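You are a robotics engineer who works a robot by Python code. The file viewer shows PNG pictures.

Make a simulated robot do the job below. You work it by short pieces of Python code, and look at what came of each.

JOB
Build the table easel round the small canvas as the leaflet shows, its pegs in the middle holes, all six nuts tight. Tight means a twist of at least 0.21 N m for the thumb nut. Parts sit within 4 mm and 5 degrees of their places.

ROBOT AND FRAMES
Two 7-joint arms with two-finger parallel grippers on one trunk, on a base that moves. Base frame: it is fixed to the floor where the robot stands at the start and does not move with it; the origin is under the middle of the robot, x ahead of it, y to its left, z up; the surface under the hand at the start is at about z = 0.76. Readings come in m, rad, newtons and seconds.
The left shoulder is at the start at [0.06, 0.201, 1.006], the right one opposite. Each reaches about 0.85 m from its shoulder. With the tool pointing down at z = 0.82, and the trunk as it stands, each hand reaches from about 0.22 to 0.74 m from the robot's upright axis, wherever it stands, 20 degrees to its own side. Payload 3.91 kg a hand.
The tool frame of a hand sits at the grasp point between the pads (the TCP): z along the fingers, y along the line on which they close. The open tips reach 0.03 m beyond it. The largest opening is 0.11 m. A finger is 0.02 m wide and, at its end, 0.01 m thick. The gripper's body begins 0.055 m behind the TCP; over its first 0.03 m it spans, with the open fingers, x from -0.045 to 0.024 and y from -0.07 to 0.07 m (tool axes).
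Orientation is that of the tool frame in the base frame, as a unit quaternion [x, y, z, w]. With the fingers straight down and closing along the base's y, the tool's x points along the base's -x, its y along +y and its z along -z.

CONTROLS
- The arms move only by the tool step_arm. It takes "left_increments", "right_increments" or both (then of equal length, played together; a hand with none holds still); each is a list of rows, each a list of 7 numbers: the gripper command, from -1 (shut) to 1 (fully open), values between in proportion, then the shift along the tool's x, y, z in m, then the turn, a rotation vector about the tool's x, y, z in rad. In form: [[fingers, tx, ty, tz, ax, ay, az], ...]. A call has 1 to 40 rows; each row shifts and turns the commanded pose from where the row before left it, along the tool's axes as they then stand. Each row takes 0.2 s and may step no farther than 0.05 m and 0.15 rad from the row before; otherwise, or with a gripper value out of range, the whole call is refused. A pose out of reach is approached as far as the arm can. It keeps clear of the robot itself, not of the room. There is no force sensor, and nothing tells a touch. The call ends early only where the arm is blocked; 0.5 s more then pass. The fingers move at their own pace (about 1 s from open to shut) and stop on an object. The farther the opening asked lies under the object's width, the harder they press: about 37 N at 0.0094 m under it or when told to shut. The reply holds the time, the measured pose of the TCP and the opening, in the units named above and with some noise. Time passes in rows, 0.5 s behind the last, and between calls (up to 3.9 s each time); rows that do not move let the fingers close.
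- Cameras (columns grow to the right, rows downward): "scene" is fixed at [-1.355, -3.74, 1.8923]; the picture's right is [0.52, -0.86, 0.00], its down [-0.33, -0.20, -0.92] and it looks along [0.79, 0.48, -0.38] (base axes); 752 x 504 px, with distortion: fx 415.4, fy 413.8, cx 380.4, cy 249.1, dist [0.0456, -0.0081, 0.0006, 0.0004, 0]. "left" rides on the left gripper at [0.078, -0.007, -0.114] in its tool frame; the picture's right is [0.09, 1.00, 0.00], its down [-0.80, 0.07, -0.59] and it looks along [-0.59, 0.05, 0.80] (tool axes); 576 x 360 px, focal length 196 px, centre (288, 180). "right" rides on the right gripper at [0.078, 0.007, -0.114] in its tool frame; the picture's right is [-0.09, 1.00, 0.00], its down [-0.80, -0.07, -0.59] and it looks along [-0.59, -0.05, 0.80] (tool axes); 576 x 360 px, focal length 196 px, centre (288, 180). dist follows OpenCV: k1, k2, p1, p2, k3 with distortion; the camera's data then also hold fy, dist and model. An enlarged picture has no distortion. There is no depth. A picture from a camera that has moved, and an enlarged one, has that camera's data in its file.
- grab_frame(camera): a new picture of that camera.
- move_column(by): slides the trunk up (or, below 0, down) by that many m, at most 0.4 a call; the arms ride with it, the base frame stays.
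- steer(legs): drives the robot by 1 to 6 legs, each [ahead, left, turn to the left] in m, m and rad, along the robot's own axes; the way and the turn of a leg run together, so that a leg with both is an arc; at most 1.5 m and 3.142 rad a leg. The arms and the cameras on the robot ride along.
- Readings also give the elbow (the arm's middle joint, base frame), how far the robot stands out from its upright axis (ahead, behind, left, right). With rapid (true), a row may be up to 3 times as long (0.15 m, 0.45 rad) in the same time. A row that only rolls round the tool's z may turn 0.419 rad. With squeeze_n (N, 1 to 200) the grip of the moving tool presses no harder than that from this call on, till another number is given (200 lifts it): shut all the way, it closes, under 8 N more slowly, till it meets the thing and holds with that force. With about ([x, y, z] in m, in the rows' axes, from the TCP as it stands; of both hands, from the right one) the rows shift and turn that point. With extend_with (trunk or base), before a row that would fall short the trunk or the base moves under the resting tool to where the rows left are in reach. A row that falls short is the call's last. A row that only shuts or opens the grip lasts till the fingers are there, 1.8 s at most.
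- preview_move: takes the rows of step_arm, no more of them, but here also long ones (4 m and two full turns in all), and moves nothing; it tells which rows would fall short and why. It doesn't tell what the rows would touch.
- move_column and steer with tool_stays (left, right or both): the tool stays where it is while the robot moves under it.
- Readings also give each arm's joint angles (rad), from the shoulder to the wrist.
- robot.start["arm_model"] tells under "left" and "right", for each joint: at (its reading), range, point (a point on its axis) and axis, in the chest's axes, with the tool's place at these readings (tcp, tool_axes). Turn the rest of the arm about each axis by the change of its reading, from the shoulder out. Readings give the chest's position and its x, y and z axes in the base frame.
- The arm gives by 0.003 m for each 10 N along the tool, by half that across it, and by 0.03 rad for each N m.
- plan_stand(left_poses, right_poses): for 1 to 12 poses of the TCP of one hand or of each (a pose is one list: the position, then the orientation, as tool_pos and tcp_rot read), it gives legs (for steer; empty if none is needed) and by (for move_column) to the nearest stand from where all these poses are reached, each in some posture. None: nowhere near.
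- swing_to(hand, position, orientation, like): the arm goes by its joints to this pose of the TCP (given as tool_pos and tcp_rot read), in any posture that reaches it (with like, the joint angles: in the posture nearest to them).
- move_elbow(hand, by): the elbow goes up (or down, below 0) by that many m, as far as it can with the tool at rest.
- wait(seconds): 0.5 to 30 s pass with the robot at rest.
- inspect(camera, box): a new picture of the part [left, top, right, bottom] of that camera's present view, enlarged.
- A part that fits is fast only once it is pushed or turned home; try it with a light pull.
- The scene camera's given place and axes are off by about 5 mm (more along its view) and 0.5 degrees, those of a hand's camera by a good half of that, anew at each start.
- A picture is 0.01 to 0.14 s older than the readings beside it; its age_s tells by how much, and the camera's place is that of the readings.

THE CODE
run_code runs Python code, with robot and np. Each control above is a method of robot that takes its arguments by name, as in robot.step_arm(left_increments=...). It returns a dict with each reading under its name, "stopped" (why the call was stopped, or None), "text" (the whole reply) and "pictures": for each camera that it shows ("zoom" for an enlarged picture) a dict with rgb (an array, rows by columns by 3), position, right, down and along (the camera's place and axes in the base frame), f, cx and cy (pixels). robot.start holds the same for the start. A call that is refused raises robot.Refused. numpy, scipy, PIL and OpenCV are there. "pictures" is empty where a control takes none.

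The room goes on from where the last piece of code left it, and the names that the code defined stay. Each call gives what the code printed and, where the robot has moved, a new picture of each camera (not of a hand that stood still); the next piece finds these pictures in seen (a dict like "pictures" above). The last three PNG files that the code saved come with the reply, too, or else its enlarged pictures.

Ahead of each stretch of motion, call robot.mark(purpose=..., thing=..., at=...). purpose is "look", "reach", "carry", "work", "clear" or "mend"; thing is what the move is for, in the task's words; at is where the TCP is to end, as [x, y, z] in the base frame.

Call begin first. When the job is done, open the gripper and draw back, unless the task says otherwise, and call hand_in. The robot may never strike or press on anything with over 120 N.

Request:
begin()

```text
The code runs in /workdir/runs/start0.
time_s: 0.0
left_tool_pos: [0.426, 0.1282, 1.0307]
left_tcp_rot: [0.0, 1.0, 0.001, 0.0]
left_finger_gap: 0.1101
left_joint angles: [-0.449, 0.328, -0.082, 1.665, -0.311, 1.292, 0.476]
left_elbow: [0.1582, 0.2643, 1.3255]
right_tool_pos: [0.3969, -0.2018, 1.0012]
right_tcp_rot: [0.0, 1.0, 0.0, -0.001]
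right_finger_gap: 0.1099
right_joint angles: [-0.119, 0.197, 0.098, 1.852, -0.389, 1.197, 0.377]
right_elbow: [0.1249, -0.3077, 1.323]
trunk travel left (down, up): [-0.45, 0.14]
robot x, y, heading: [-0.0009, 0.0006, -0.002]
stands out: [0.477, 0.287, 0.335, 0.377]
chest position: [0.0013, 0.0001, 1.0057]
chest axes: [[1.0, 0.0, -0.0015], [0.0, 1.0, 0.0002], [0.0015, -0.0002, 1.0]]
at 0 s; pictures: scene, right, left
```

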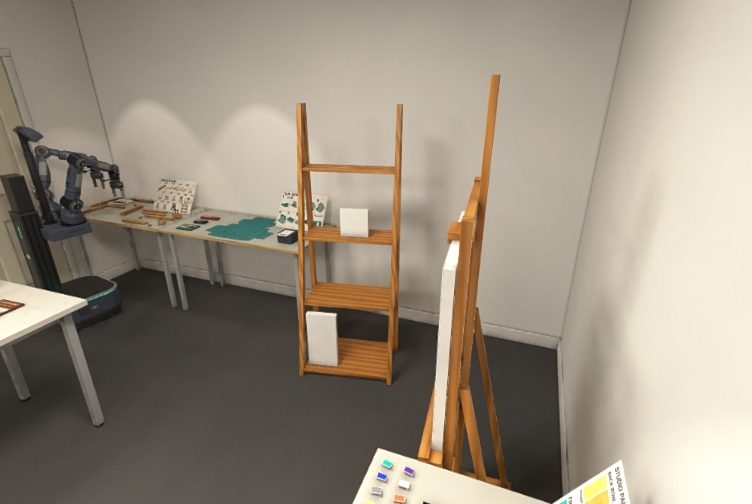

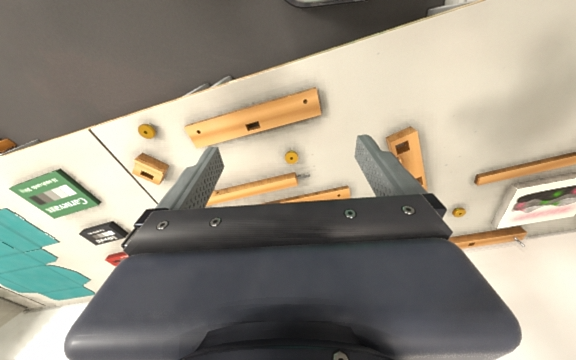

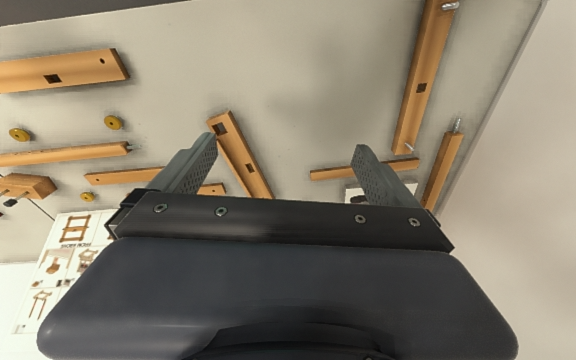

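```python
from PIL import Image
import cv2, os
print(robot.start.keys())
print(robot.start['arm_model'])
for k,v in robot.start['pictures'].items():
    print(k,{a:(b if a!='rgb' else b.shape) for a,b in v.items()})
def save(r,name,key='zoom'):
    Image.fromarray(r['pictures'][key]['rgb']).save(name)
r=robot.inspect(camera='scene',box=[70,160,230,250]); save(r,'a.png'); print(r['text'])
r=robot.inspect(camera='scene',box=[145,170,210,220]); save(r,'b.png')
r=robot.inspect(camera='left',box=[0,200,130,340]); save(r,'c.png')
```

```text
dict_keys(['stopped', 'text', 'time_s', 'left_tool_pos', 'left_tcp_rot', 'left_finger_gap', 'left_joint angles', 'left_elbow', 'right_tool_pos', 'right_tcp_rot', 'right_finger_gap', 'right_joint angles', 'right_elbow', 'trunk travel left (down, up)', 'robot x, y, heading', 'stands out', 'chest position', 'chest axes', 'pictures', 'arm_model'])
{'left': {'at': [-0.44907, 0.32847, -0.08255, 1.66435, -0.31119, 1.29189, 0.47595], 'range': [[-2.25147, 2.25147], [-1.46608, 2.05949], [-2.56563, 2.56563], [0.03491, 2.6529], [-2.86234, 2.86234], [-2.00713, 2.00713], [-3.00197, 3.00197]], 'point': [[0.0587, 0.1464, -0.1509], [0.0585, 0.2016, 0.0003], [0.0878, 0.2212, 0.0953], [0.1562, 0.2669, 0.3172], [0.2416, 0.2228, 0.29], [0.423, 0.1292, 0.2322], [0.4232, 0.1291, 0.1622]], 'axis': [[-0.0014, 0.3431, 0.9393], [0.4346, 0.8462, -0.3084], [-0.2892, -0.1932, -0.9376], [0.3628, 0.8842, -0.2941], [-0.855, 0.4414, 0.2724], [0.4589, 0.8885, 0.0005], [-0.0029, 0.0009, 1.0]], 'slides': [False, False, False, False, False, False, False], 'tcp': [0.4236, 0.129, 0.0272], 'tool_axes': [[-1.0, 0.0007, -0.0029], [0.0007, 1.0, -0.0009], [0.0029, -0.0009, -1.0]]}, 'right': {'at': [-0.11886, 0.19722, 0.09704, 1.85197, -0.38851, 1.19764, 0.37682], 'range': [[-2.25147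, 2.25147], [-1.46608, 2.05949], [-2.56563, 2.56563], [0.03491, 2.6529], [-2.86234, 2.86234], [-2.00713, 2.00713], [-3.00197, 3.00197]], 'point': [[0.0587, -0.1461, -0.1508], [0.0585, -0.2012, 0.0004], [0.078, -0.2331, 0.0946], [0.1237, -0.3074, 0.3145], [0.2103, -0.2732, 0.2783], [0.3941, -0.2005, 0.2013], [0.3943, -0.2005, 0.1313]], 'axis': [[0.0014, 0.3427, -0.9395], [-0.1192, 0.9328, 0.3401], [0.1932, -0.3142, 0.9295], [-0.2129, 0.9113, 0.3523], [0.8666, 0.3427, -0.3628], [-0.368, 0.9298, -0.0006], [0.002, 0.0001, -1.0]], 'slides': [False, False, False, False, False, False, False], 'tcp': [0.3945, -0.2005, -0.0037], 'tool_axes': [[-1.0, -0.0001, -0.002], [-0.0001, 1.0, 0.0001], [0.002, 0.0001, -1.0]]}}
scene {'position': array([-1.355 , -3.74  ,  1.8923]), 'right': array([ 0.5154, -0.857 ,  0.    ]), 'down': array([-0.326 , -0.196 , -0.9248]), 'along': array([ 0.7926,  0.4766, -0.3804]), 'f': 415.4, 'cx': 380.4, 'cy': 249.1, 'fy': 413.8, 'dist': array([ 0.0456, -0.0081,  0.0006,  0.0004,  0.    ]), 'model': 'radial', 'age_s': 0.072, 'rgb': (504, 752, 3)}
right {'position': array([ 0.3199, -0.1946,  1.1138]), 'right': array([ 8.720e-02,  9.962e-01, -1.000e-04]), 'down': array([ 0.8013, -0.0701,  0.594 ]), 'along': array([ 0.5917, -0.0519, -0.8045]), 'f': 196.1, 'cx': 288.0, 'cy': 180.0, 'age_s': 0.023, 'rgb': (360, 576, 3)}
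left {'position': array([0.3503, 0.123 , 1.1457]), 'right': array([-8.670e-02,  9.962e-01, -5.000e-04]), 'down': array([0.8011, 0.0701, 0.5944]), 'along': array([ 0.5922,  0.0511, -0.8041]), 'f': 196.1, 'cx': 288.0, 'cy': 180.0, 'age_s': 0.046, 'rgb': (360, 576, 3)}
4.87 times; it has an f, cx and cy of its own
at 0 s; pictures: a.png, b.png, c.png
```

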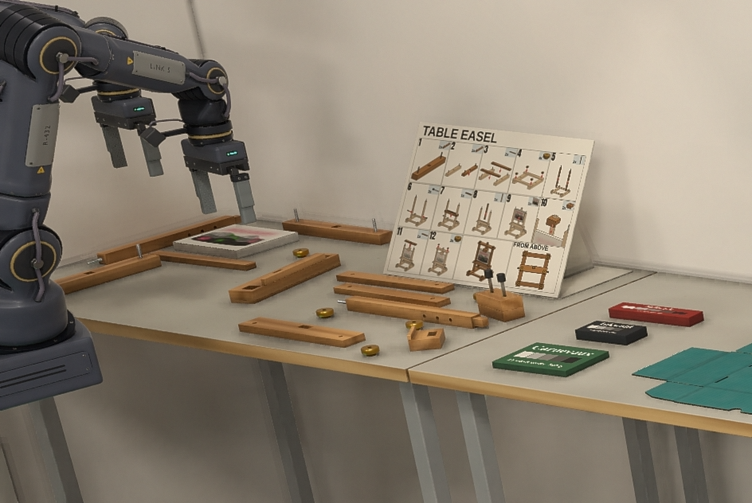

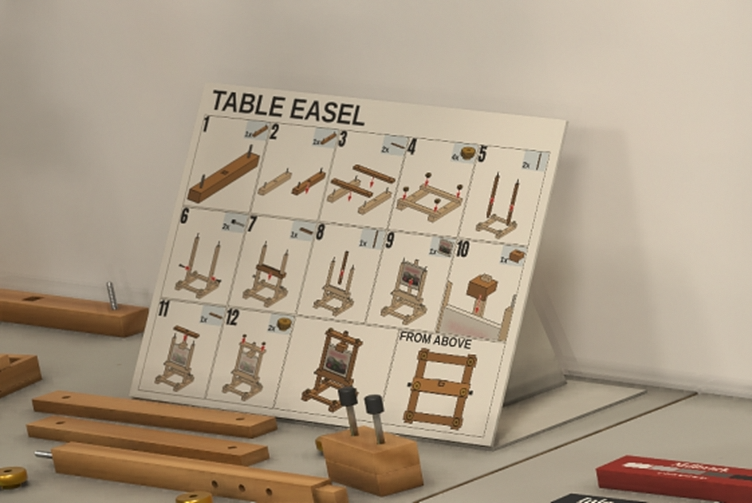

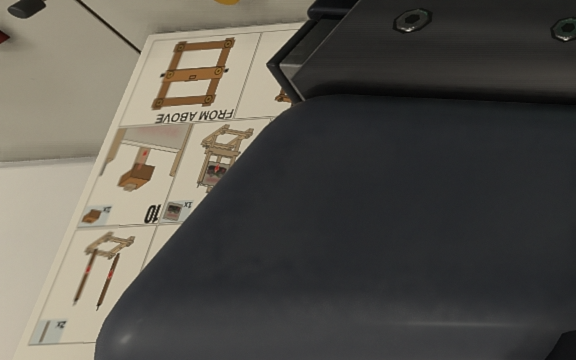

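```python
r=robot.inspect(camera='scene',box=[152,178,178,196]); save(r,'a.png'); print(r['text'])
r=robot.inspect(camera='scene',box=[172,178,198,196]); save(r,'b.png')
r=robot.inspect(camera='scene',box=[152,190,196,216]); save(r,'c.png')
```

```text
15.97 times; it has an f, cx and cy of its own
at 0 s; pictures: a.png, b.png, c.png
```

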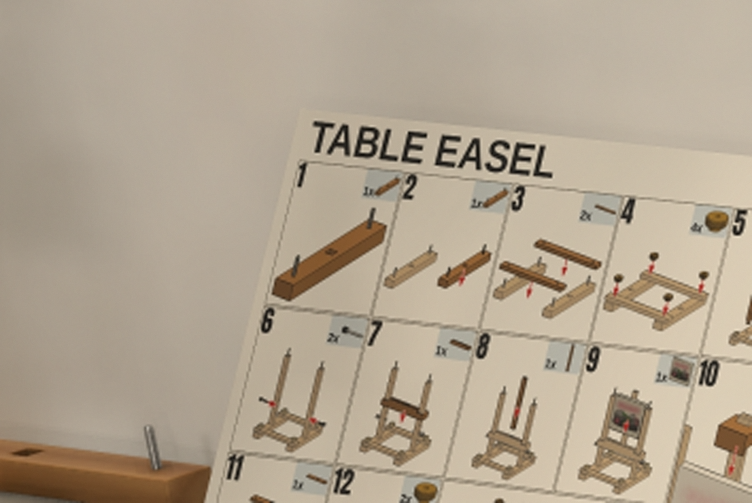

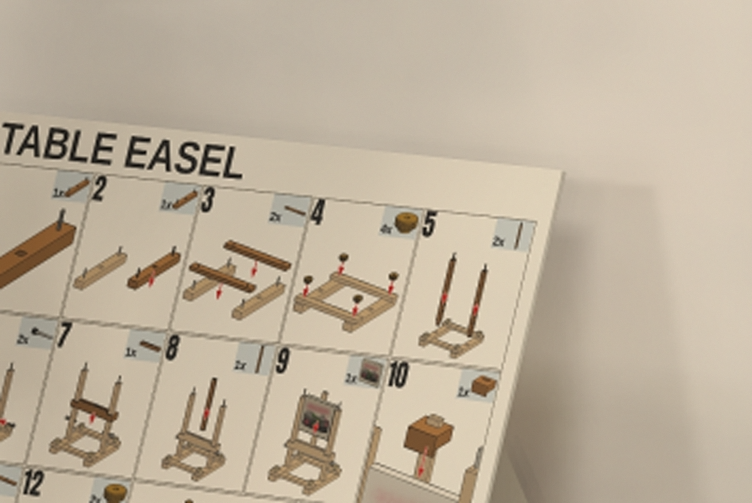

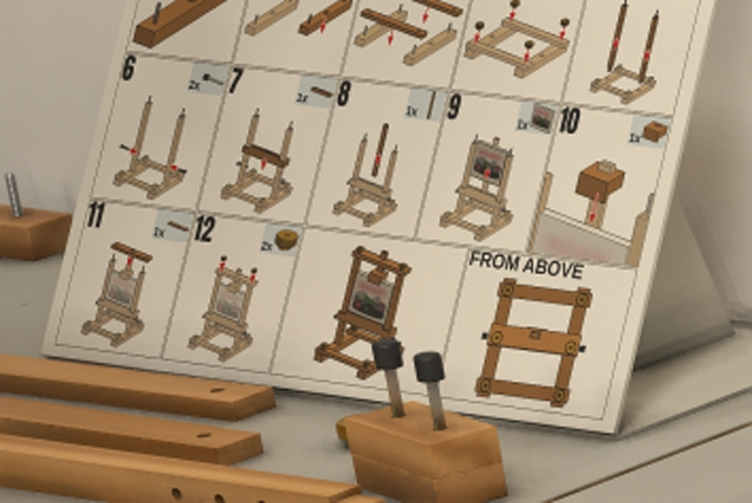

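```python
r=robot.inspect(camera='scene',box=[76,190,136,230]); save(r,'a.png'); print(r['text'])
r=robot.inspect(camera='scene',box=[112,198,188,246]); save(r,'b.png')
r=robot.inspect(camera='scene',box=[0,110,240,340]); save(r,'c.png')
```

```text
12.70 times; it has an f, cx and cy of its own
at 0 s; pictures: a.png, b.png, c.png
```

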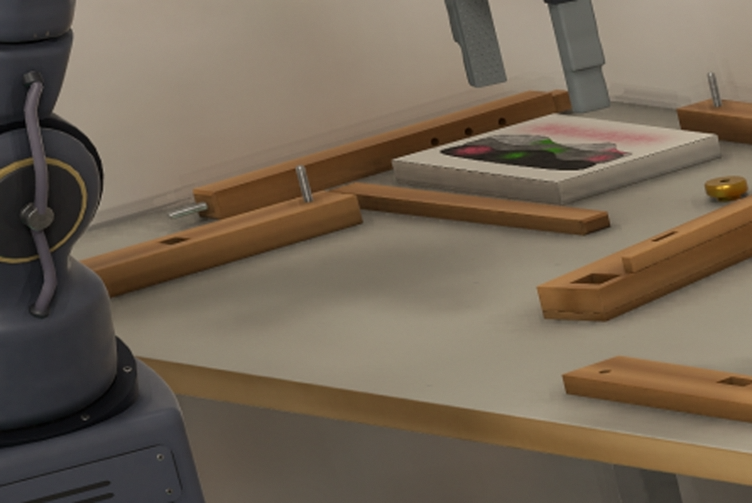

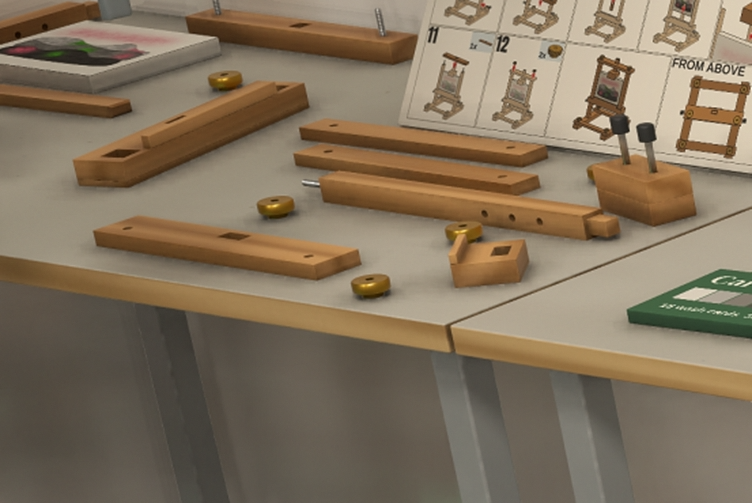

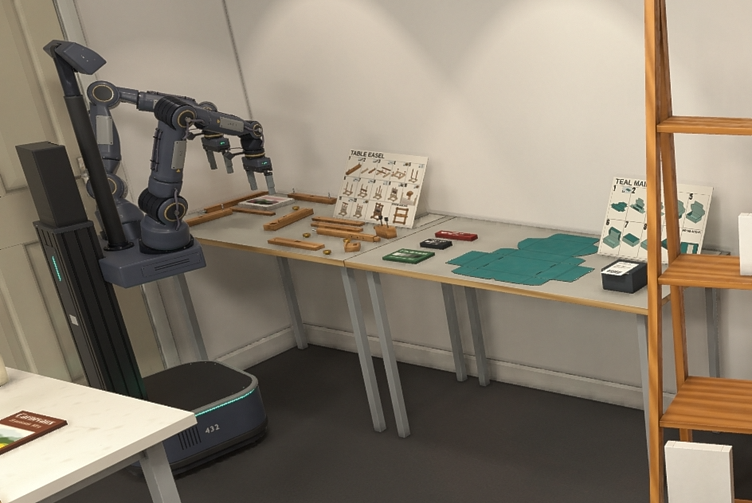

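```python
from scipy.spatial.transform import Rotation as Rot
import pickle, time
np.set_printoptions(precision=4,suppress=True,linewidth=160)
def proj(p,P):
    P=np.asarray(P,float); d=P-p['position']
    z=d@p['along']
    return np.stack([p['cx']+p['f']*(d@p['right'])/z, p['cy']+p.get('fy',p['f'])*(d@p['down'])/z],-1), z
def ray(p,u,v):
    d=p['along']+(u-p['cx'])/p['f']*p['right']+(v-p['cy'])/p.get('fy',p['f'])*p['down']
    return d/np.linalg.norm(d)
def hit(p,u,v,z):
    d=ray(p,u,v); return p['position']+d*(z-p['position'][2])/d[2]
def tiles(cam,n=3,rows=None):
    out=[]
    W,H=576,360
    for j in range(n):
        if rows is not None and j not in rows: continue
        for i in range(n):
            b=[i*W//n,j*H//n,(i+1)*W//n,(j+1)*H//n]
            out.append(robot.inspect(camera=cam,box=b)['pictures']['zoom'])
    return out
t0=time.time()
TL0=tiles('left',4); TR0=tiles('right',4)
print(time.time()-t0)
for p in TL0[:3]: print({a:(b if a!='rgb' else b.shape) for a,b in p.items()})
def ortho(ps,z,xr,yr,res=0.001,grid=0.05):
    xs=np.arange(xr[1],xr[0],-res); ys=np.arange(yr[1],yr[0],-res)
    X,Y=np.meshgrid(xs,ys,indexing='ij'); P=np.stack([X,Y,np.full_like(X,z)],-1)
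    out=np.zeros(X.shape+(3,),np.uint8); best=np.full(X.shape,-1e9)
    for p in ps:
        uv,zz=proj(p,P); h,w=p['rgb'].shape[:2]
        m=np.minimum(np.minimum(uv[...,0],w-uv[...,0]),np.minimum(uv[...,1],h-uv[...,1])); m[zz<=0]=-1e9
        ok=(m>0)&(m>best)
        im=cv2.remap(p['rgb'],(uv[...,0]-0.5).astype(np.float32),(uv[...,1]-0.5).astype(np.float32),cv2.INTER_LINEAR,borderMode=cv2.BORDER_REPLICATE)
        out[ok]=im[ok]; best[ok]=m[ok]
    if grid:
        for x in np.arange(np.ceil(xr[0]/grid)*grid,xr[1],grid):
            r=int(round((xr[1]-x)/res)); ov=out.copy(); cv2.line(ov,(0,r),(out.shape[1],r),(0,0,255),1); out=cv2.addWeighted(ov,.3,out,.7,0); cv2.putText(out,'%.2f'%x,(2,r-2),0,0.4,(255,0,0),1)
        for y in np.arange(np.ceil(yr[0]/grid)*grid,yr[1],grid):
            c=int(round((yr[1]-y)/res)); ov=out.copy(); cv2.line(ov,(c,0),(c,out.shape[0]),(0,0,255),1); out=cv2.addWeighted(ov,.3,out,.7,0); cv2.putText(out,'%.2f'%y,(c+2,12),0,0.4,(255,0,0),1)
    return out
def sv(a,name): Image.fromarray(a).save(name)
sv(ortho(TL0,0.76,(0.2,1.0),(-0.55,0.75),0.001),'a.png')
sv(ortho(TR0,0.76,(0.2,1.0),(-0.65,0.65),0.001),'b.png')
```

```text
21.829188108444214
{'position': array([0.3503, 0.123 , 1.1457]), 'right': array([-0.0867,  0.9962, -0.0005]), 'down': array([0.8011, 0.0701, 0.5944]), 'along': array([ 0.5922,  0.0511, -0.8041]), 'f': 784.4, 'cx': 1152.0, 'cy': 720.0, 'age_s': 0.046, 'rgb': (360, 576, 3)}
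{'position': array([0.3503, 0.123 , 1.1457]), 'right': array([-0.0867,  0.9962, -0.0005]), 'down': array([0.8011, 0.0701, 0.5944]), 'along': array([ 0.5922,  0.0511, -0.8041]), 'f': 784.4, 'cx': 576.0, 'cy': 720.0, 'age_s': 0.046, 'rgb': (360, 576, 3)}
{'position': array([0.3503, 0.123 , 1.1457]), 'right': array([-0.0867,  0.9962, -0.0005]), 'down': array([0.8011, 0.0701, 0.5944]), 'along': array([ 0.5922,  0.0511, -0.8041]), 'f': 784.4, 'cx': 0.0, 'cy': 720.0, 'age_s': 0.046, 'rgb': (360, 576, 3)}
at 0 s; pictures: a.png, b.png
```

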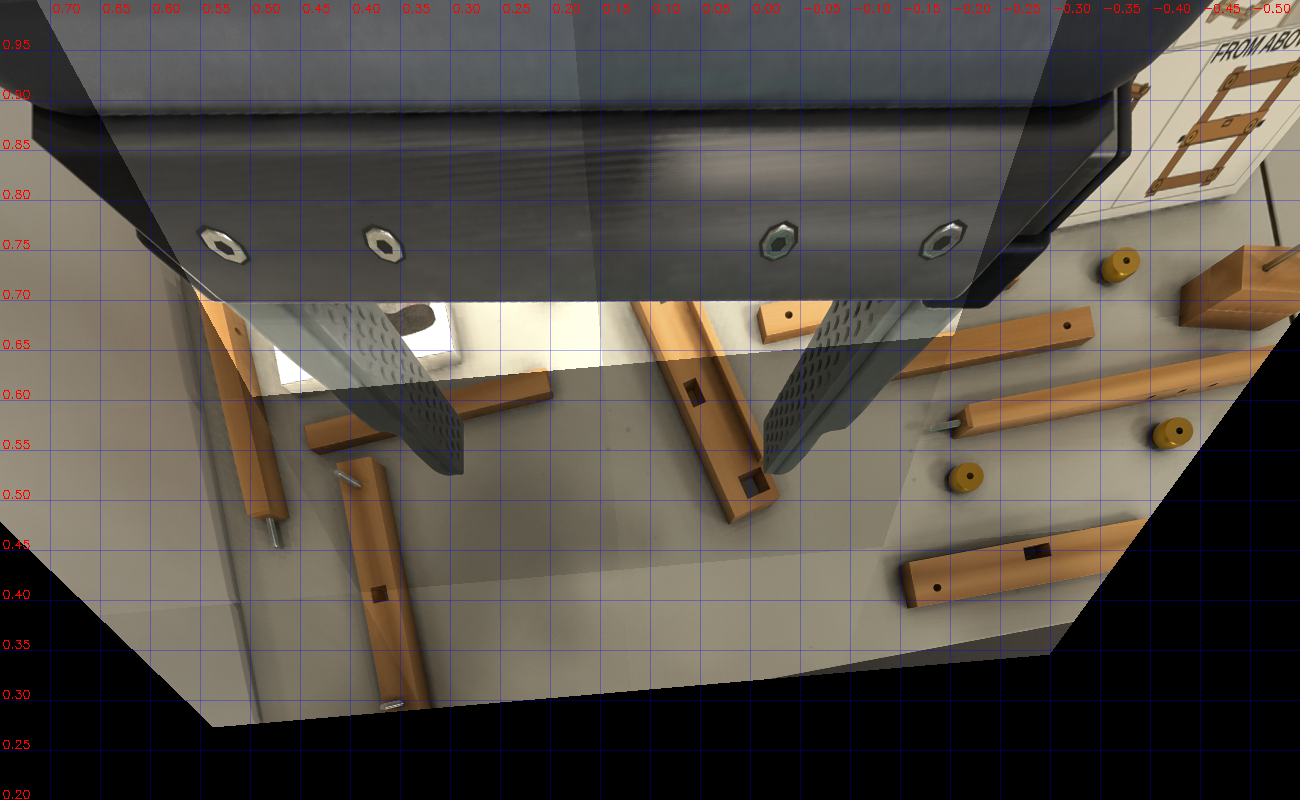

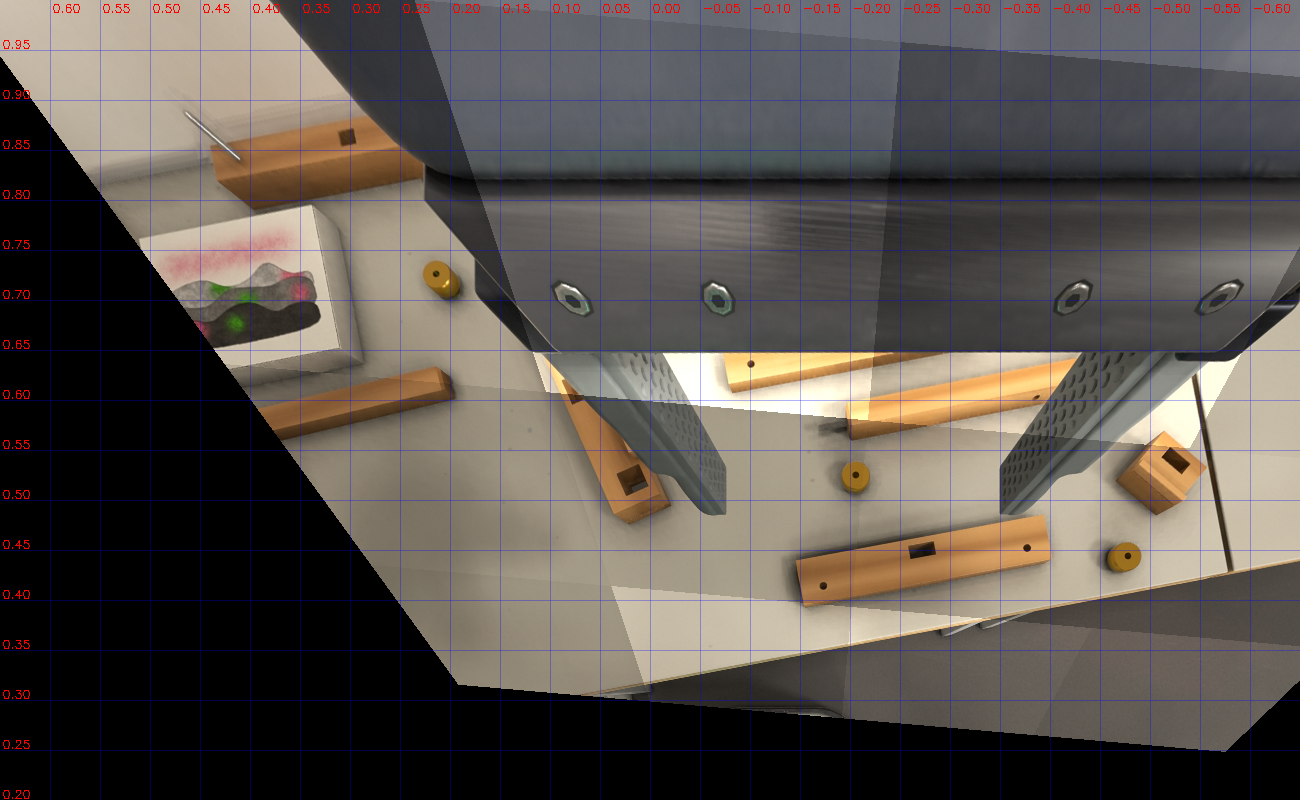

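```python
CAM={k:v for k,v in robot.start['pictures'].items()}
def zoom(cam,P,w=96,base=None):
    p=base or CAM[cam]
    (u,v),_=proj(p,P)
    W,H=(752,504) if cam=='scene' else (576,360)
    h=w*H/W
    l=int(round(np.clip(u-w/2,0,W-w))); t=int(round(np.clip(v-h/2,0,H-h)))
    return robot.inspect(camera=cam,box=[l,t,int(l+w),int(round(t+h))])['pictures']['zoom']
def up(p,s=2,step=50):
    im=cv2.resize(p['rgb'],None,fx=s,fy=s,interpolation=cv2.INTER_CUBIC)
    return im
Z={}
Z['cv_r']=zoom('right',[0.70,0.37,0.77],96)
Z['cv_l']=zoom('left',[0.62,0.39,0.77],128)
Z['fb_r']=zoom('right',[0.81,0.30,0.78],96)
sv(up(Z['cv_r']),'a.png'); sv(up(Z['cv_l']),'b.png'); sv(up(Z['fb_r']),'c.png')
```

```text
at 0 s; pictures: a.png, b.png, c.png
```

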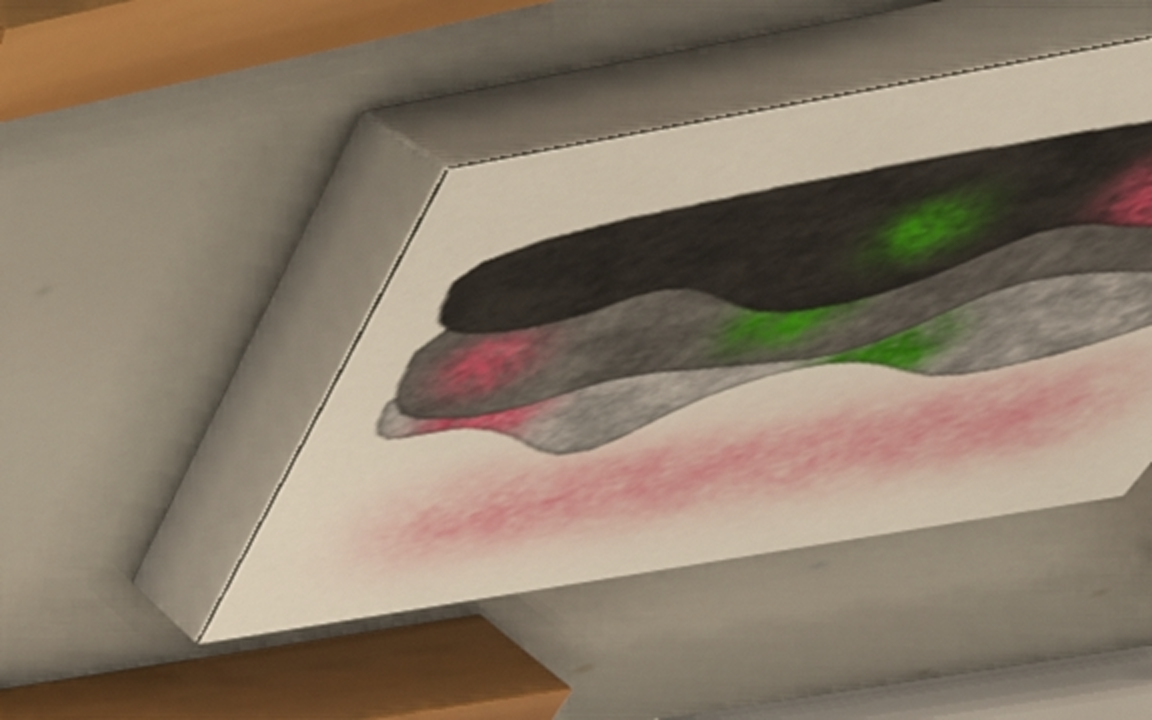

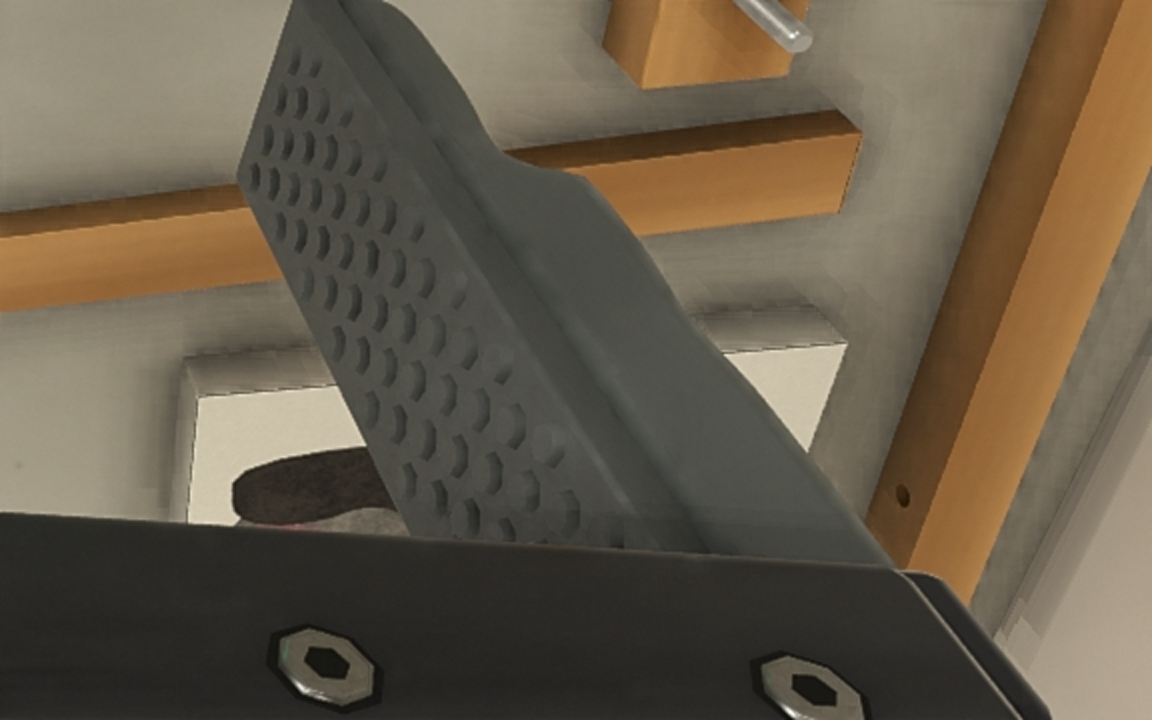

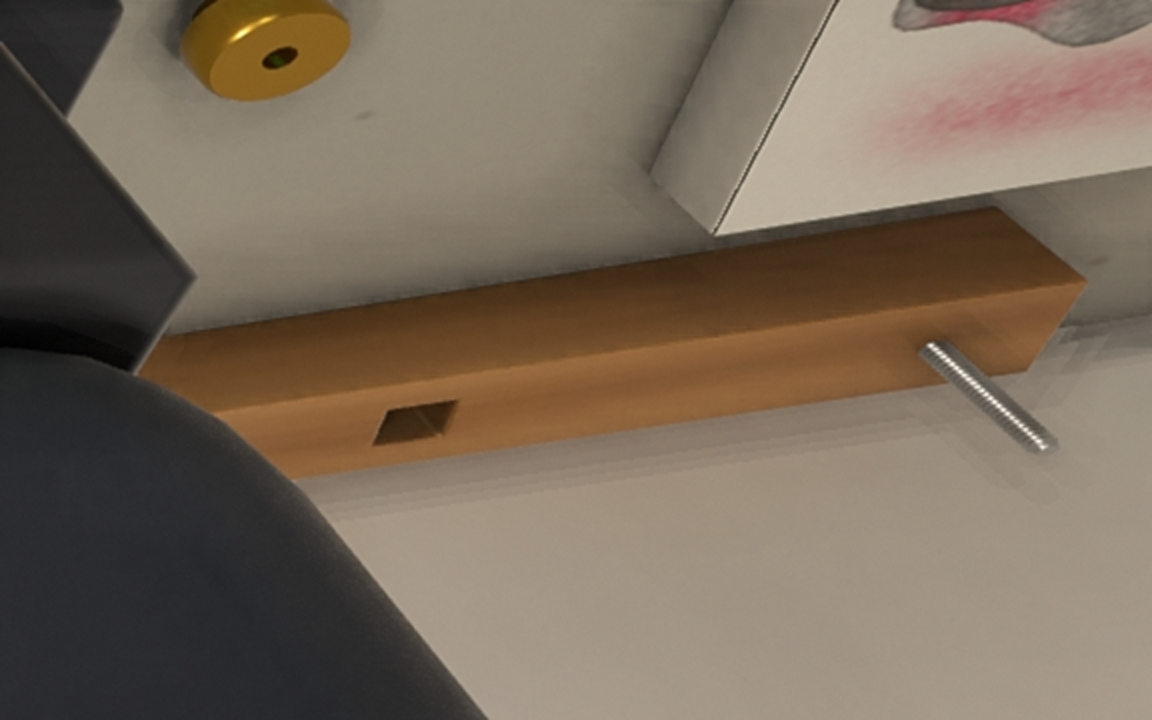

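```python
def tri(obs,s=2):
    A=np.zeros((3,3)); b=np.zeros(3)
    for p,u,v in obs:
        d=ray(p,u/s,v/s); M=np.eye(3)-np.outer(d,d); A+=M; b+=M@p['position']
    X=np.linalg.solve(A,b)
    err=[np.linalg.norm(np.cross(ray(p,u/s,v/s),X-p['position'])) for p,u,v in obs]
    return X,np.array(err)
def H(p,u,v,z,s=2): return hit(p,u/s,v/s,z)
def height(p,base,u,v,s=2):
    d=ray(p,u/s,v/s); o=p['position']; t=((base[:2]-o[:2])@d[:2])/(d[:2]@d[:2]); return o+t*d
print(tri([(Z['cv_r'],370,112),(Z['cv_l'],186,360)]))
print(tri([(Z['cv_r'],448,168),(Z['cv_l'],199,397)]))
zt=0.76
a=H(Z['cv_r'],370,112,zt); print(a,height(Z['cv_r'],a,448,168))
b=H(Z['cv_r'],133,580,zt); print(b,height(Z['cv_r'],b,200,642))
for uv in [(448,168),(200,642),(1125,495)]: print(H(Z['cv_r'],*uv,0.777))
for uv in [(199,397),(847,343)]: print(H(Z['cv_l'],*uv,0.777))
a=H(Z['fb_r'],995,207,zt); print(a,height(Z['fb_r'],a,1086,281))
Z['fa1']=zoom('left',[0.49,0.37,0.78],110)
Z['fa2']=zoom('left',[0.35,0.35,0.78],140)
Z['ld_l']=zoom('left',[0.56,0.03,0.78],150)
sv(up(Z['fa1']),'a.png'); sv(up(Z['fa2']),'b.png'); sv(up(Z['ld_l']),'c.png')
```

```text
(array([0.6387, 0.2904, 0.758 ]), array([0.0002, 0.0002]))
(array([0.639 , 0.2902, 0.7743]), array([0., 0.]))
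[0.6366 0.2875 0.76  ] [0.637  0.2873 0.7763]
[0.7713 0.3121 0.76  ] [0.7713 0.3121 0.7775]
[0.6364 0.2863 0.777 ]
[0.7719 0.3128 0.777 ]
[0.7401 0.4776 0.777 ]
[0.6369 0.289  0.777 ]
[0.6042 0.4538 0.777 ]
[0.7905 0.3962 0.76  ] [0.7903 0.3963 0.7808]
at 0 s; pictures: a.png, b.png, c.png
```

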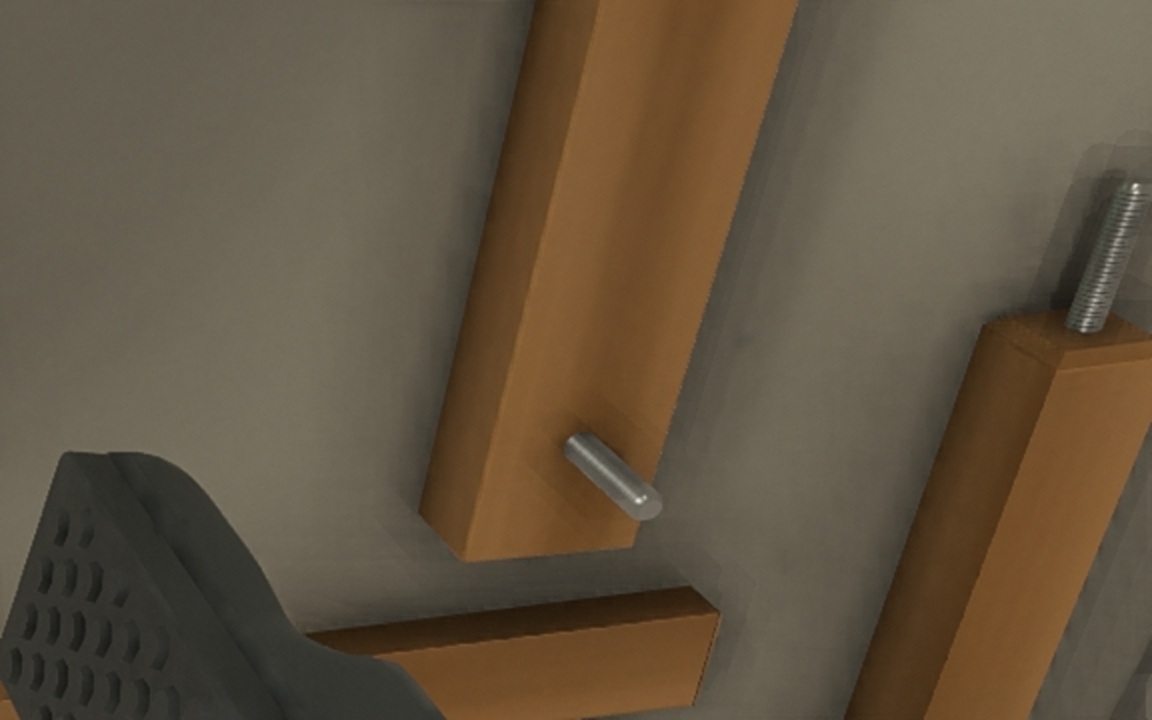

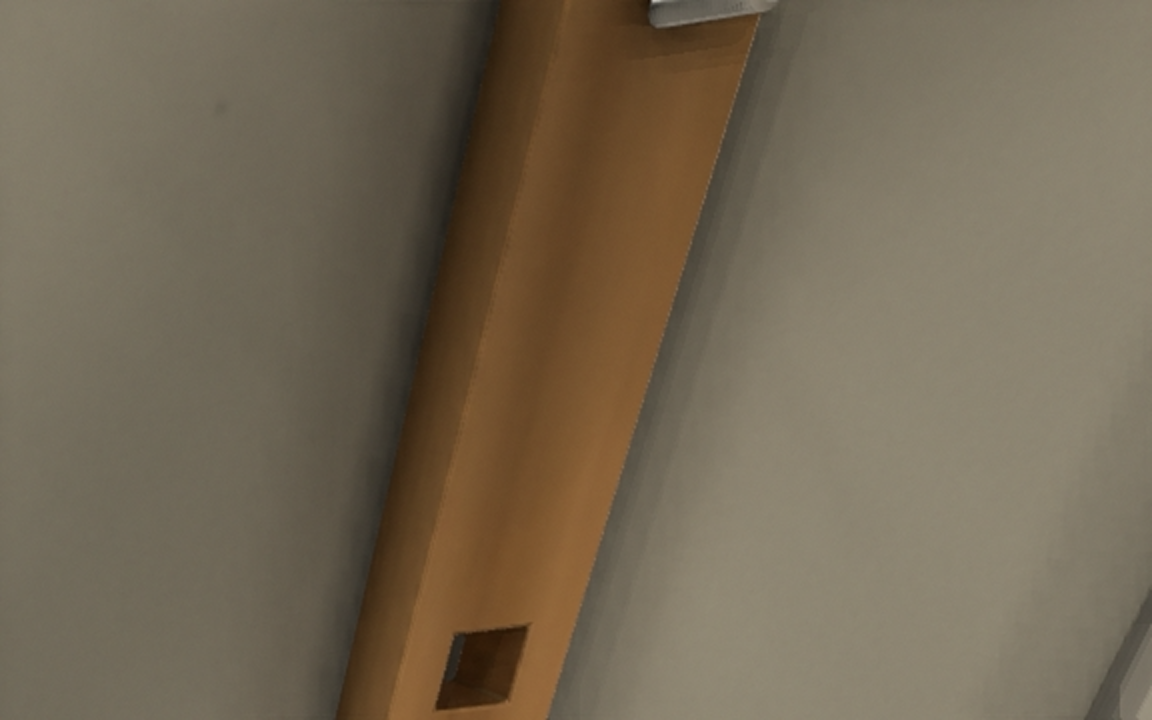

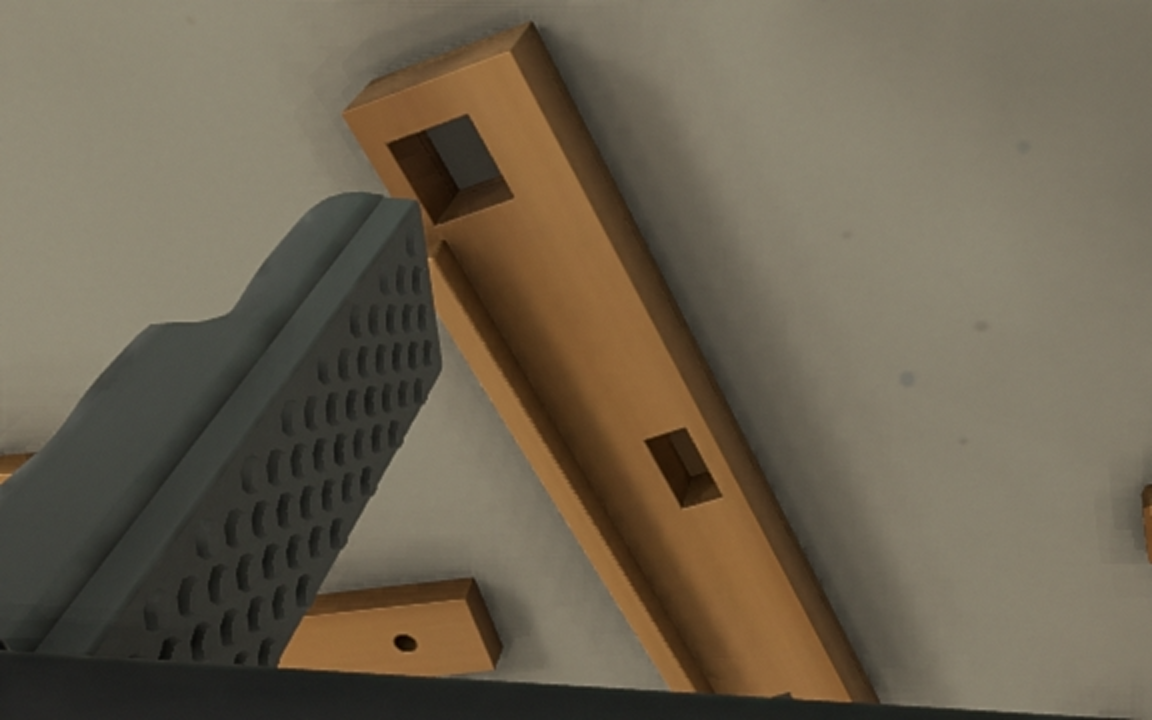

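```python
for i in range(3):
    r=robot.grab_frame(camera='left'); print(r.keys(), r['text']); p=r['pictures']['left']; print(p['position'],p['right'],p['along'])
print(robot.start['left_tool_pos'],robot.start['left_tcp_rot'])
print([m for m in dir(robot) if not m.startswith('_')])
r=robot.preview_move(left_increments=[[1,-0.39,0.15,0.23,0,0,0]]); print(r)
Z['s1']=robot.inspect(camera='scene',box=[20,190,140,270])['pictures']['zoom']
Z['s2']=robot.inspect(camera='scene',box=[30,230,220,350])['pictures']['zoom']
sv(up(Z['s1'],1.5),'a.png'); sv(up(Z['s2'],1.5),'b.png')
Z['s3']=zoom('scene',[0.55,-0.47,0.78],40); sv(up(Z['s3'],1.5),'c.png')
```

```text
dict_keys(['stopped', 'text', 'taken', 'pictures']) taken
[0.3503 0.123  1.1457] [-0.0867  0.9962 -0.0005] [ 0.5922  0.0511 -0.8041]
dict_keys(['stopped', 'text', 'taken', 'pictures']) taken
[0.3503 0.123  1.1457] [-0.0867  0.9962 -0.0005] [ 0.5922  0.0511 -0.8041]
dict_keys(['stopped', 'text', 'taken', 'pictures']) taken
[0.3503 0.123  1.1457] [-0.0867  0.9962 -0.0005] [ 0.5922  0.0511 -0.8041]
[0.426, 0.1282, 1.0307] [0.0, 1.0, 0.001, 0.0]
['Refused', 'start']
{'stopped': None, 'text': 'left hand would fall short: row 1 (row 1: joint 4 at its end (1 is at the shoulder); short by 0.133 m and 0.0 rad; no clear posture reaches the last pose from here; it does with the base 0.2 m ahead and 0.0 to the left; with extend_with the robot looks for a place from which the rows are in reach)', 'left hand would fall short': 'row 1 (row 1: joint 4 at its end (1 is at the shoulder); short by 0.133 m and 0.0 rad; no clear posture reaches the last pose from here; it does with the base 0.2 m ahead and 0.0 to the left; with extend_with the robot looks for a place from which the rows are in reach)', 'pictures': {}}
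at 0 s; pictures: scene, a.png, b.png, c.png
```

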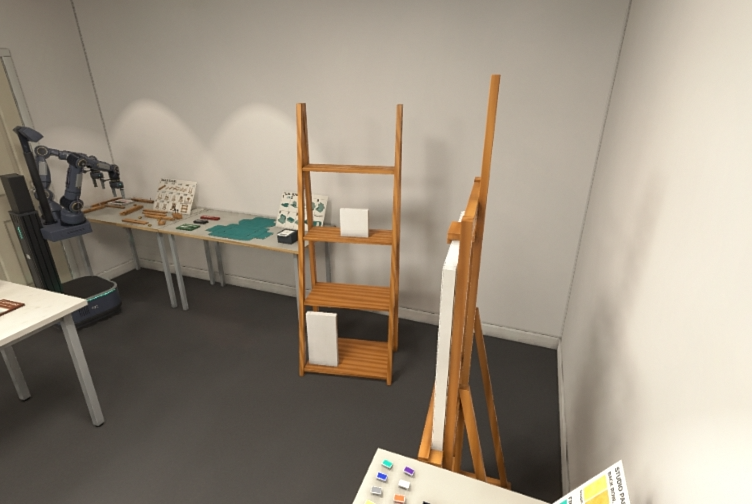

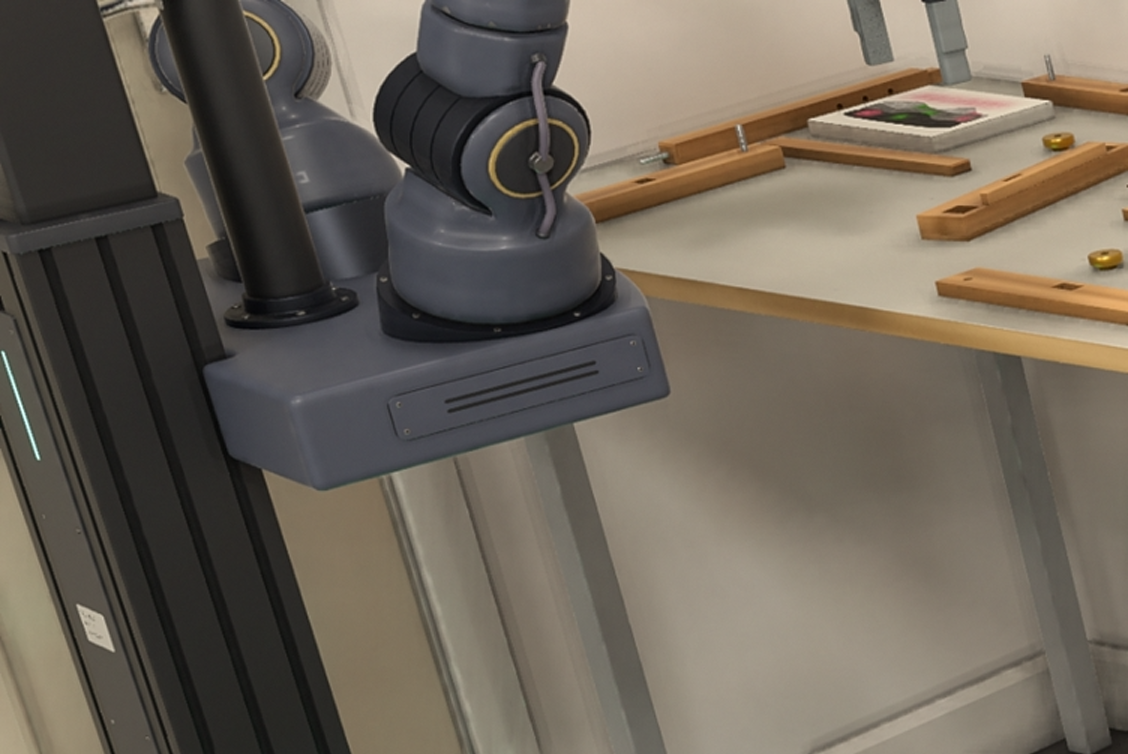

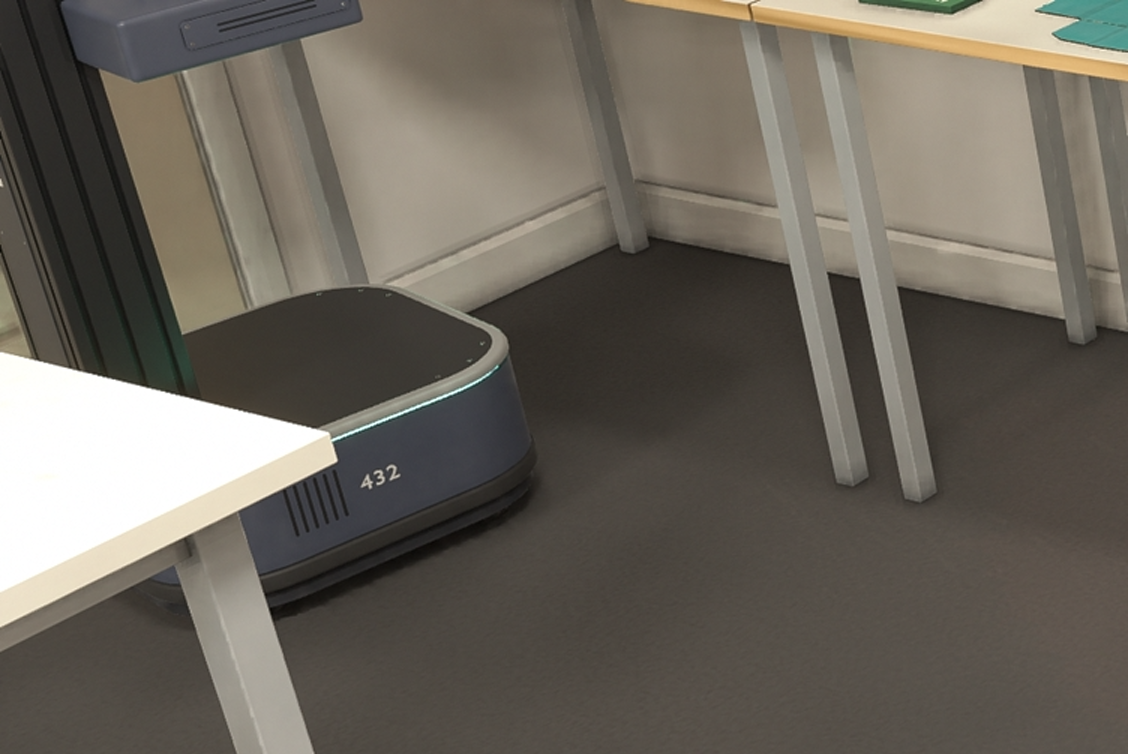

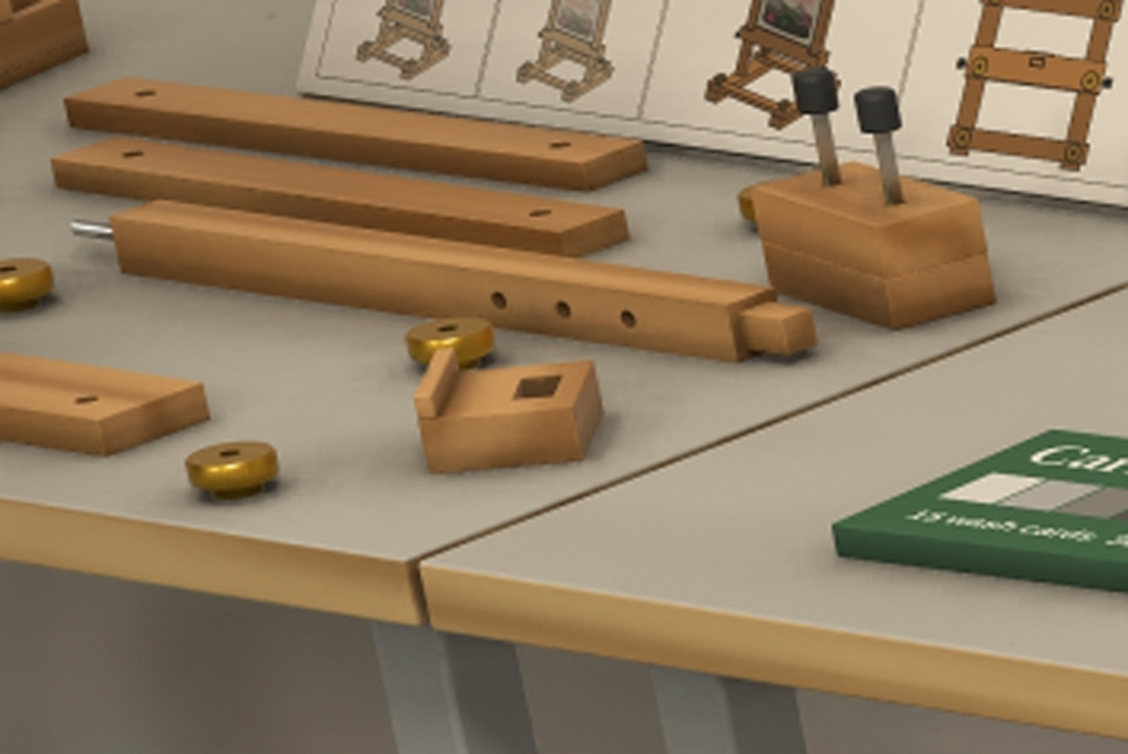

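```python
Z['tb1']=zoom('right',[0.43,-0.21,0.77],96)
Z['tb2']=zoom('right',[0.45,-0.33,0.77],96)
Z['cl']=zoom('right',[0.49,-0.48,0.77],96)
sv(up(Z['tb1']),'a.png'); sv(up(Z['tb2']),'b.png'); sv(up(Z['cl']),'c.png')
```

```text
at 0 s; pictures: a.png, b.png, c.png
```

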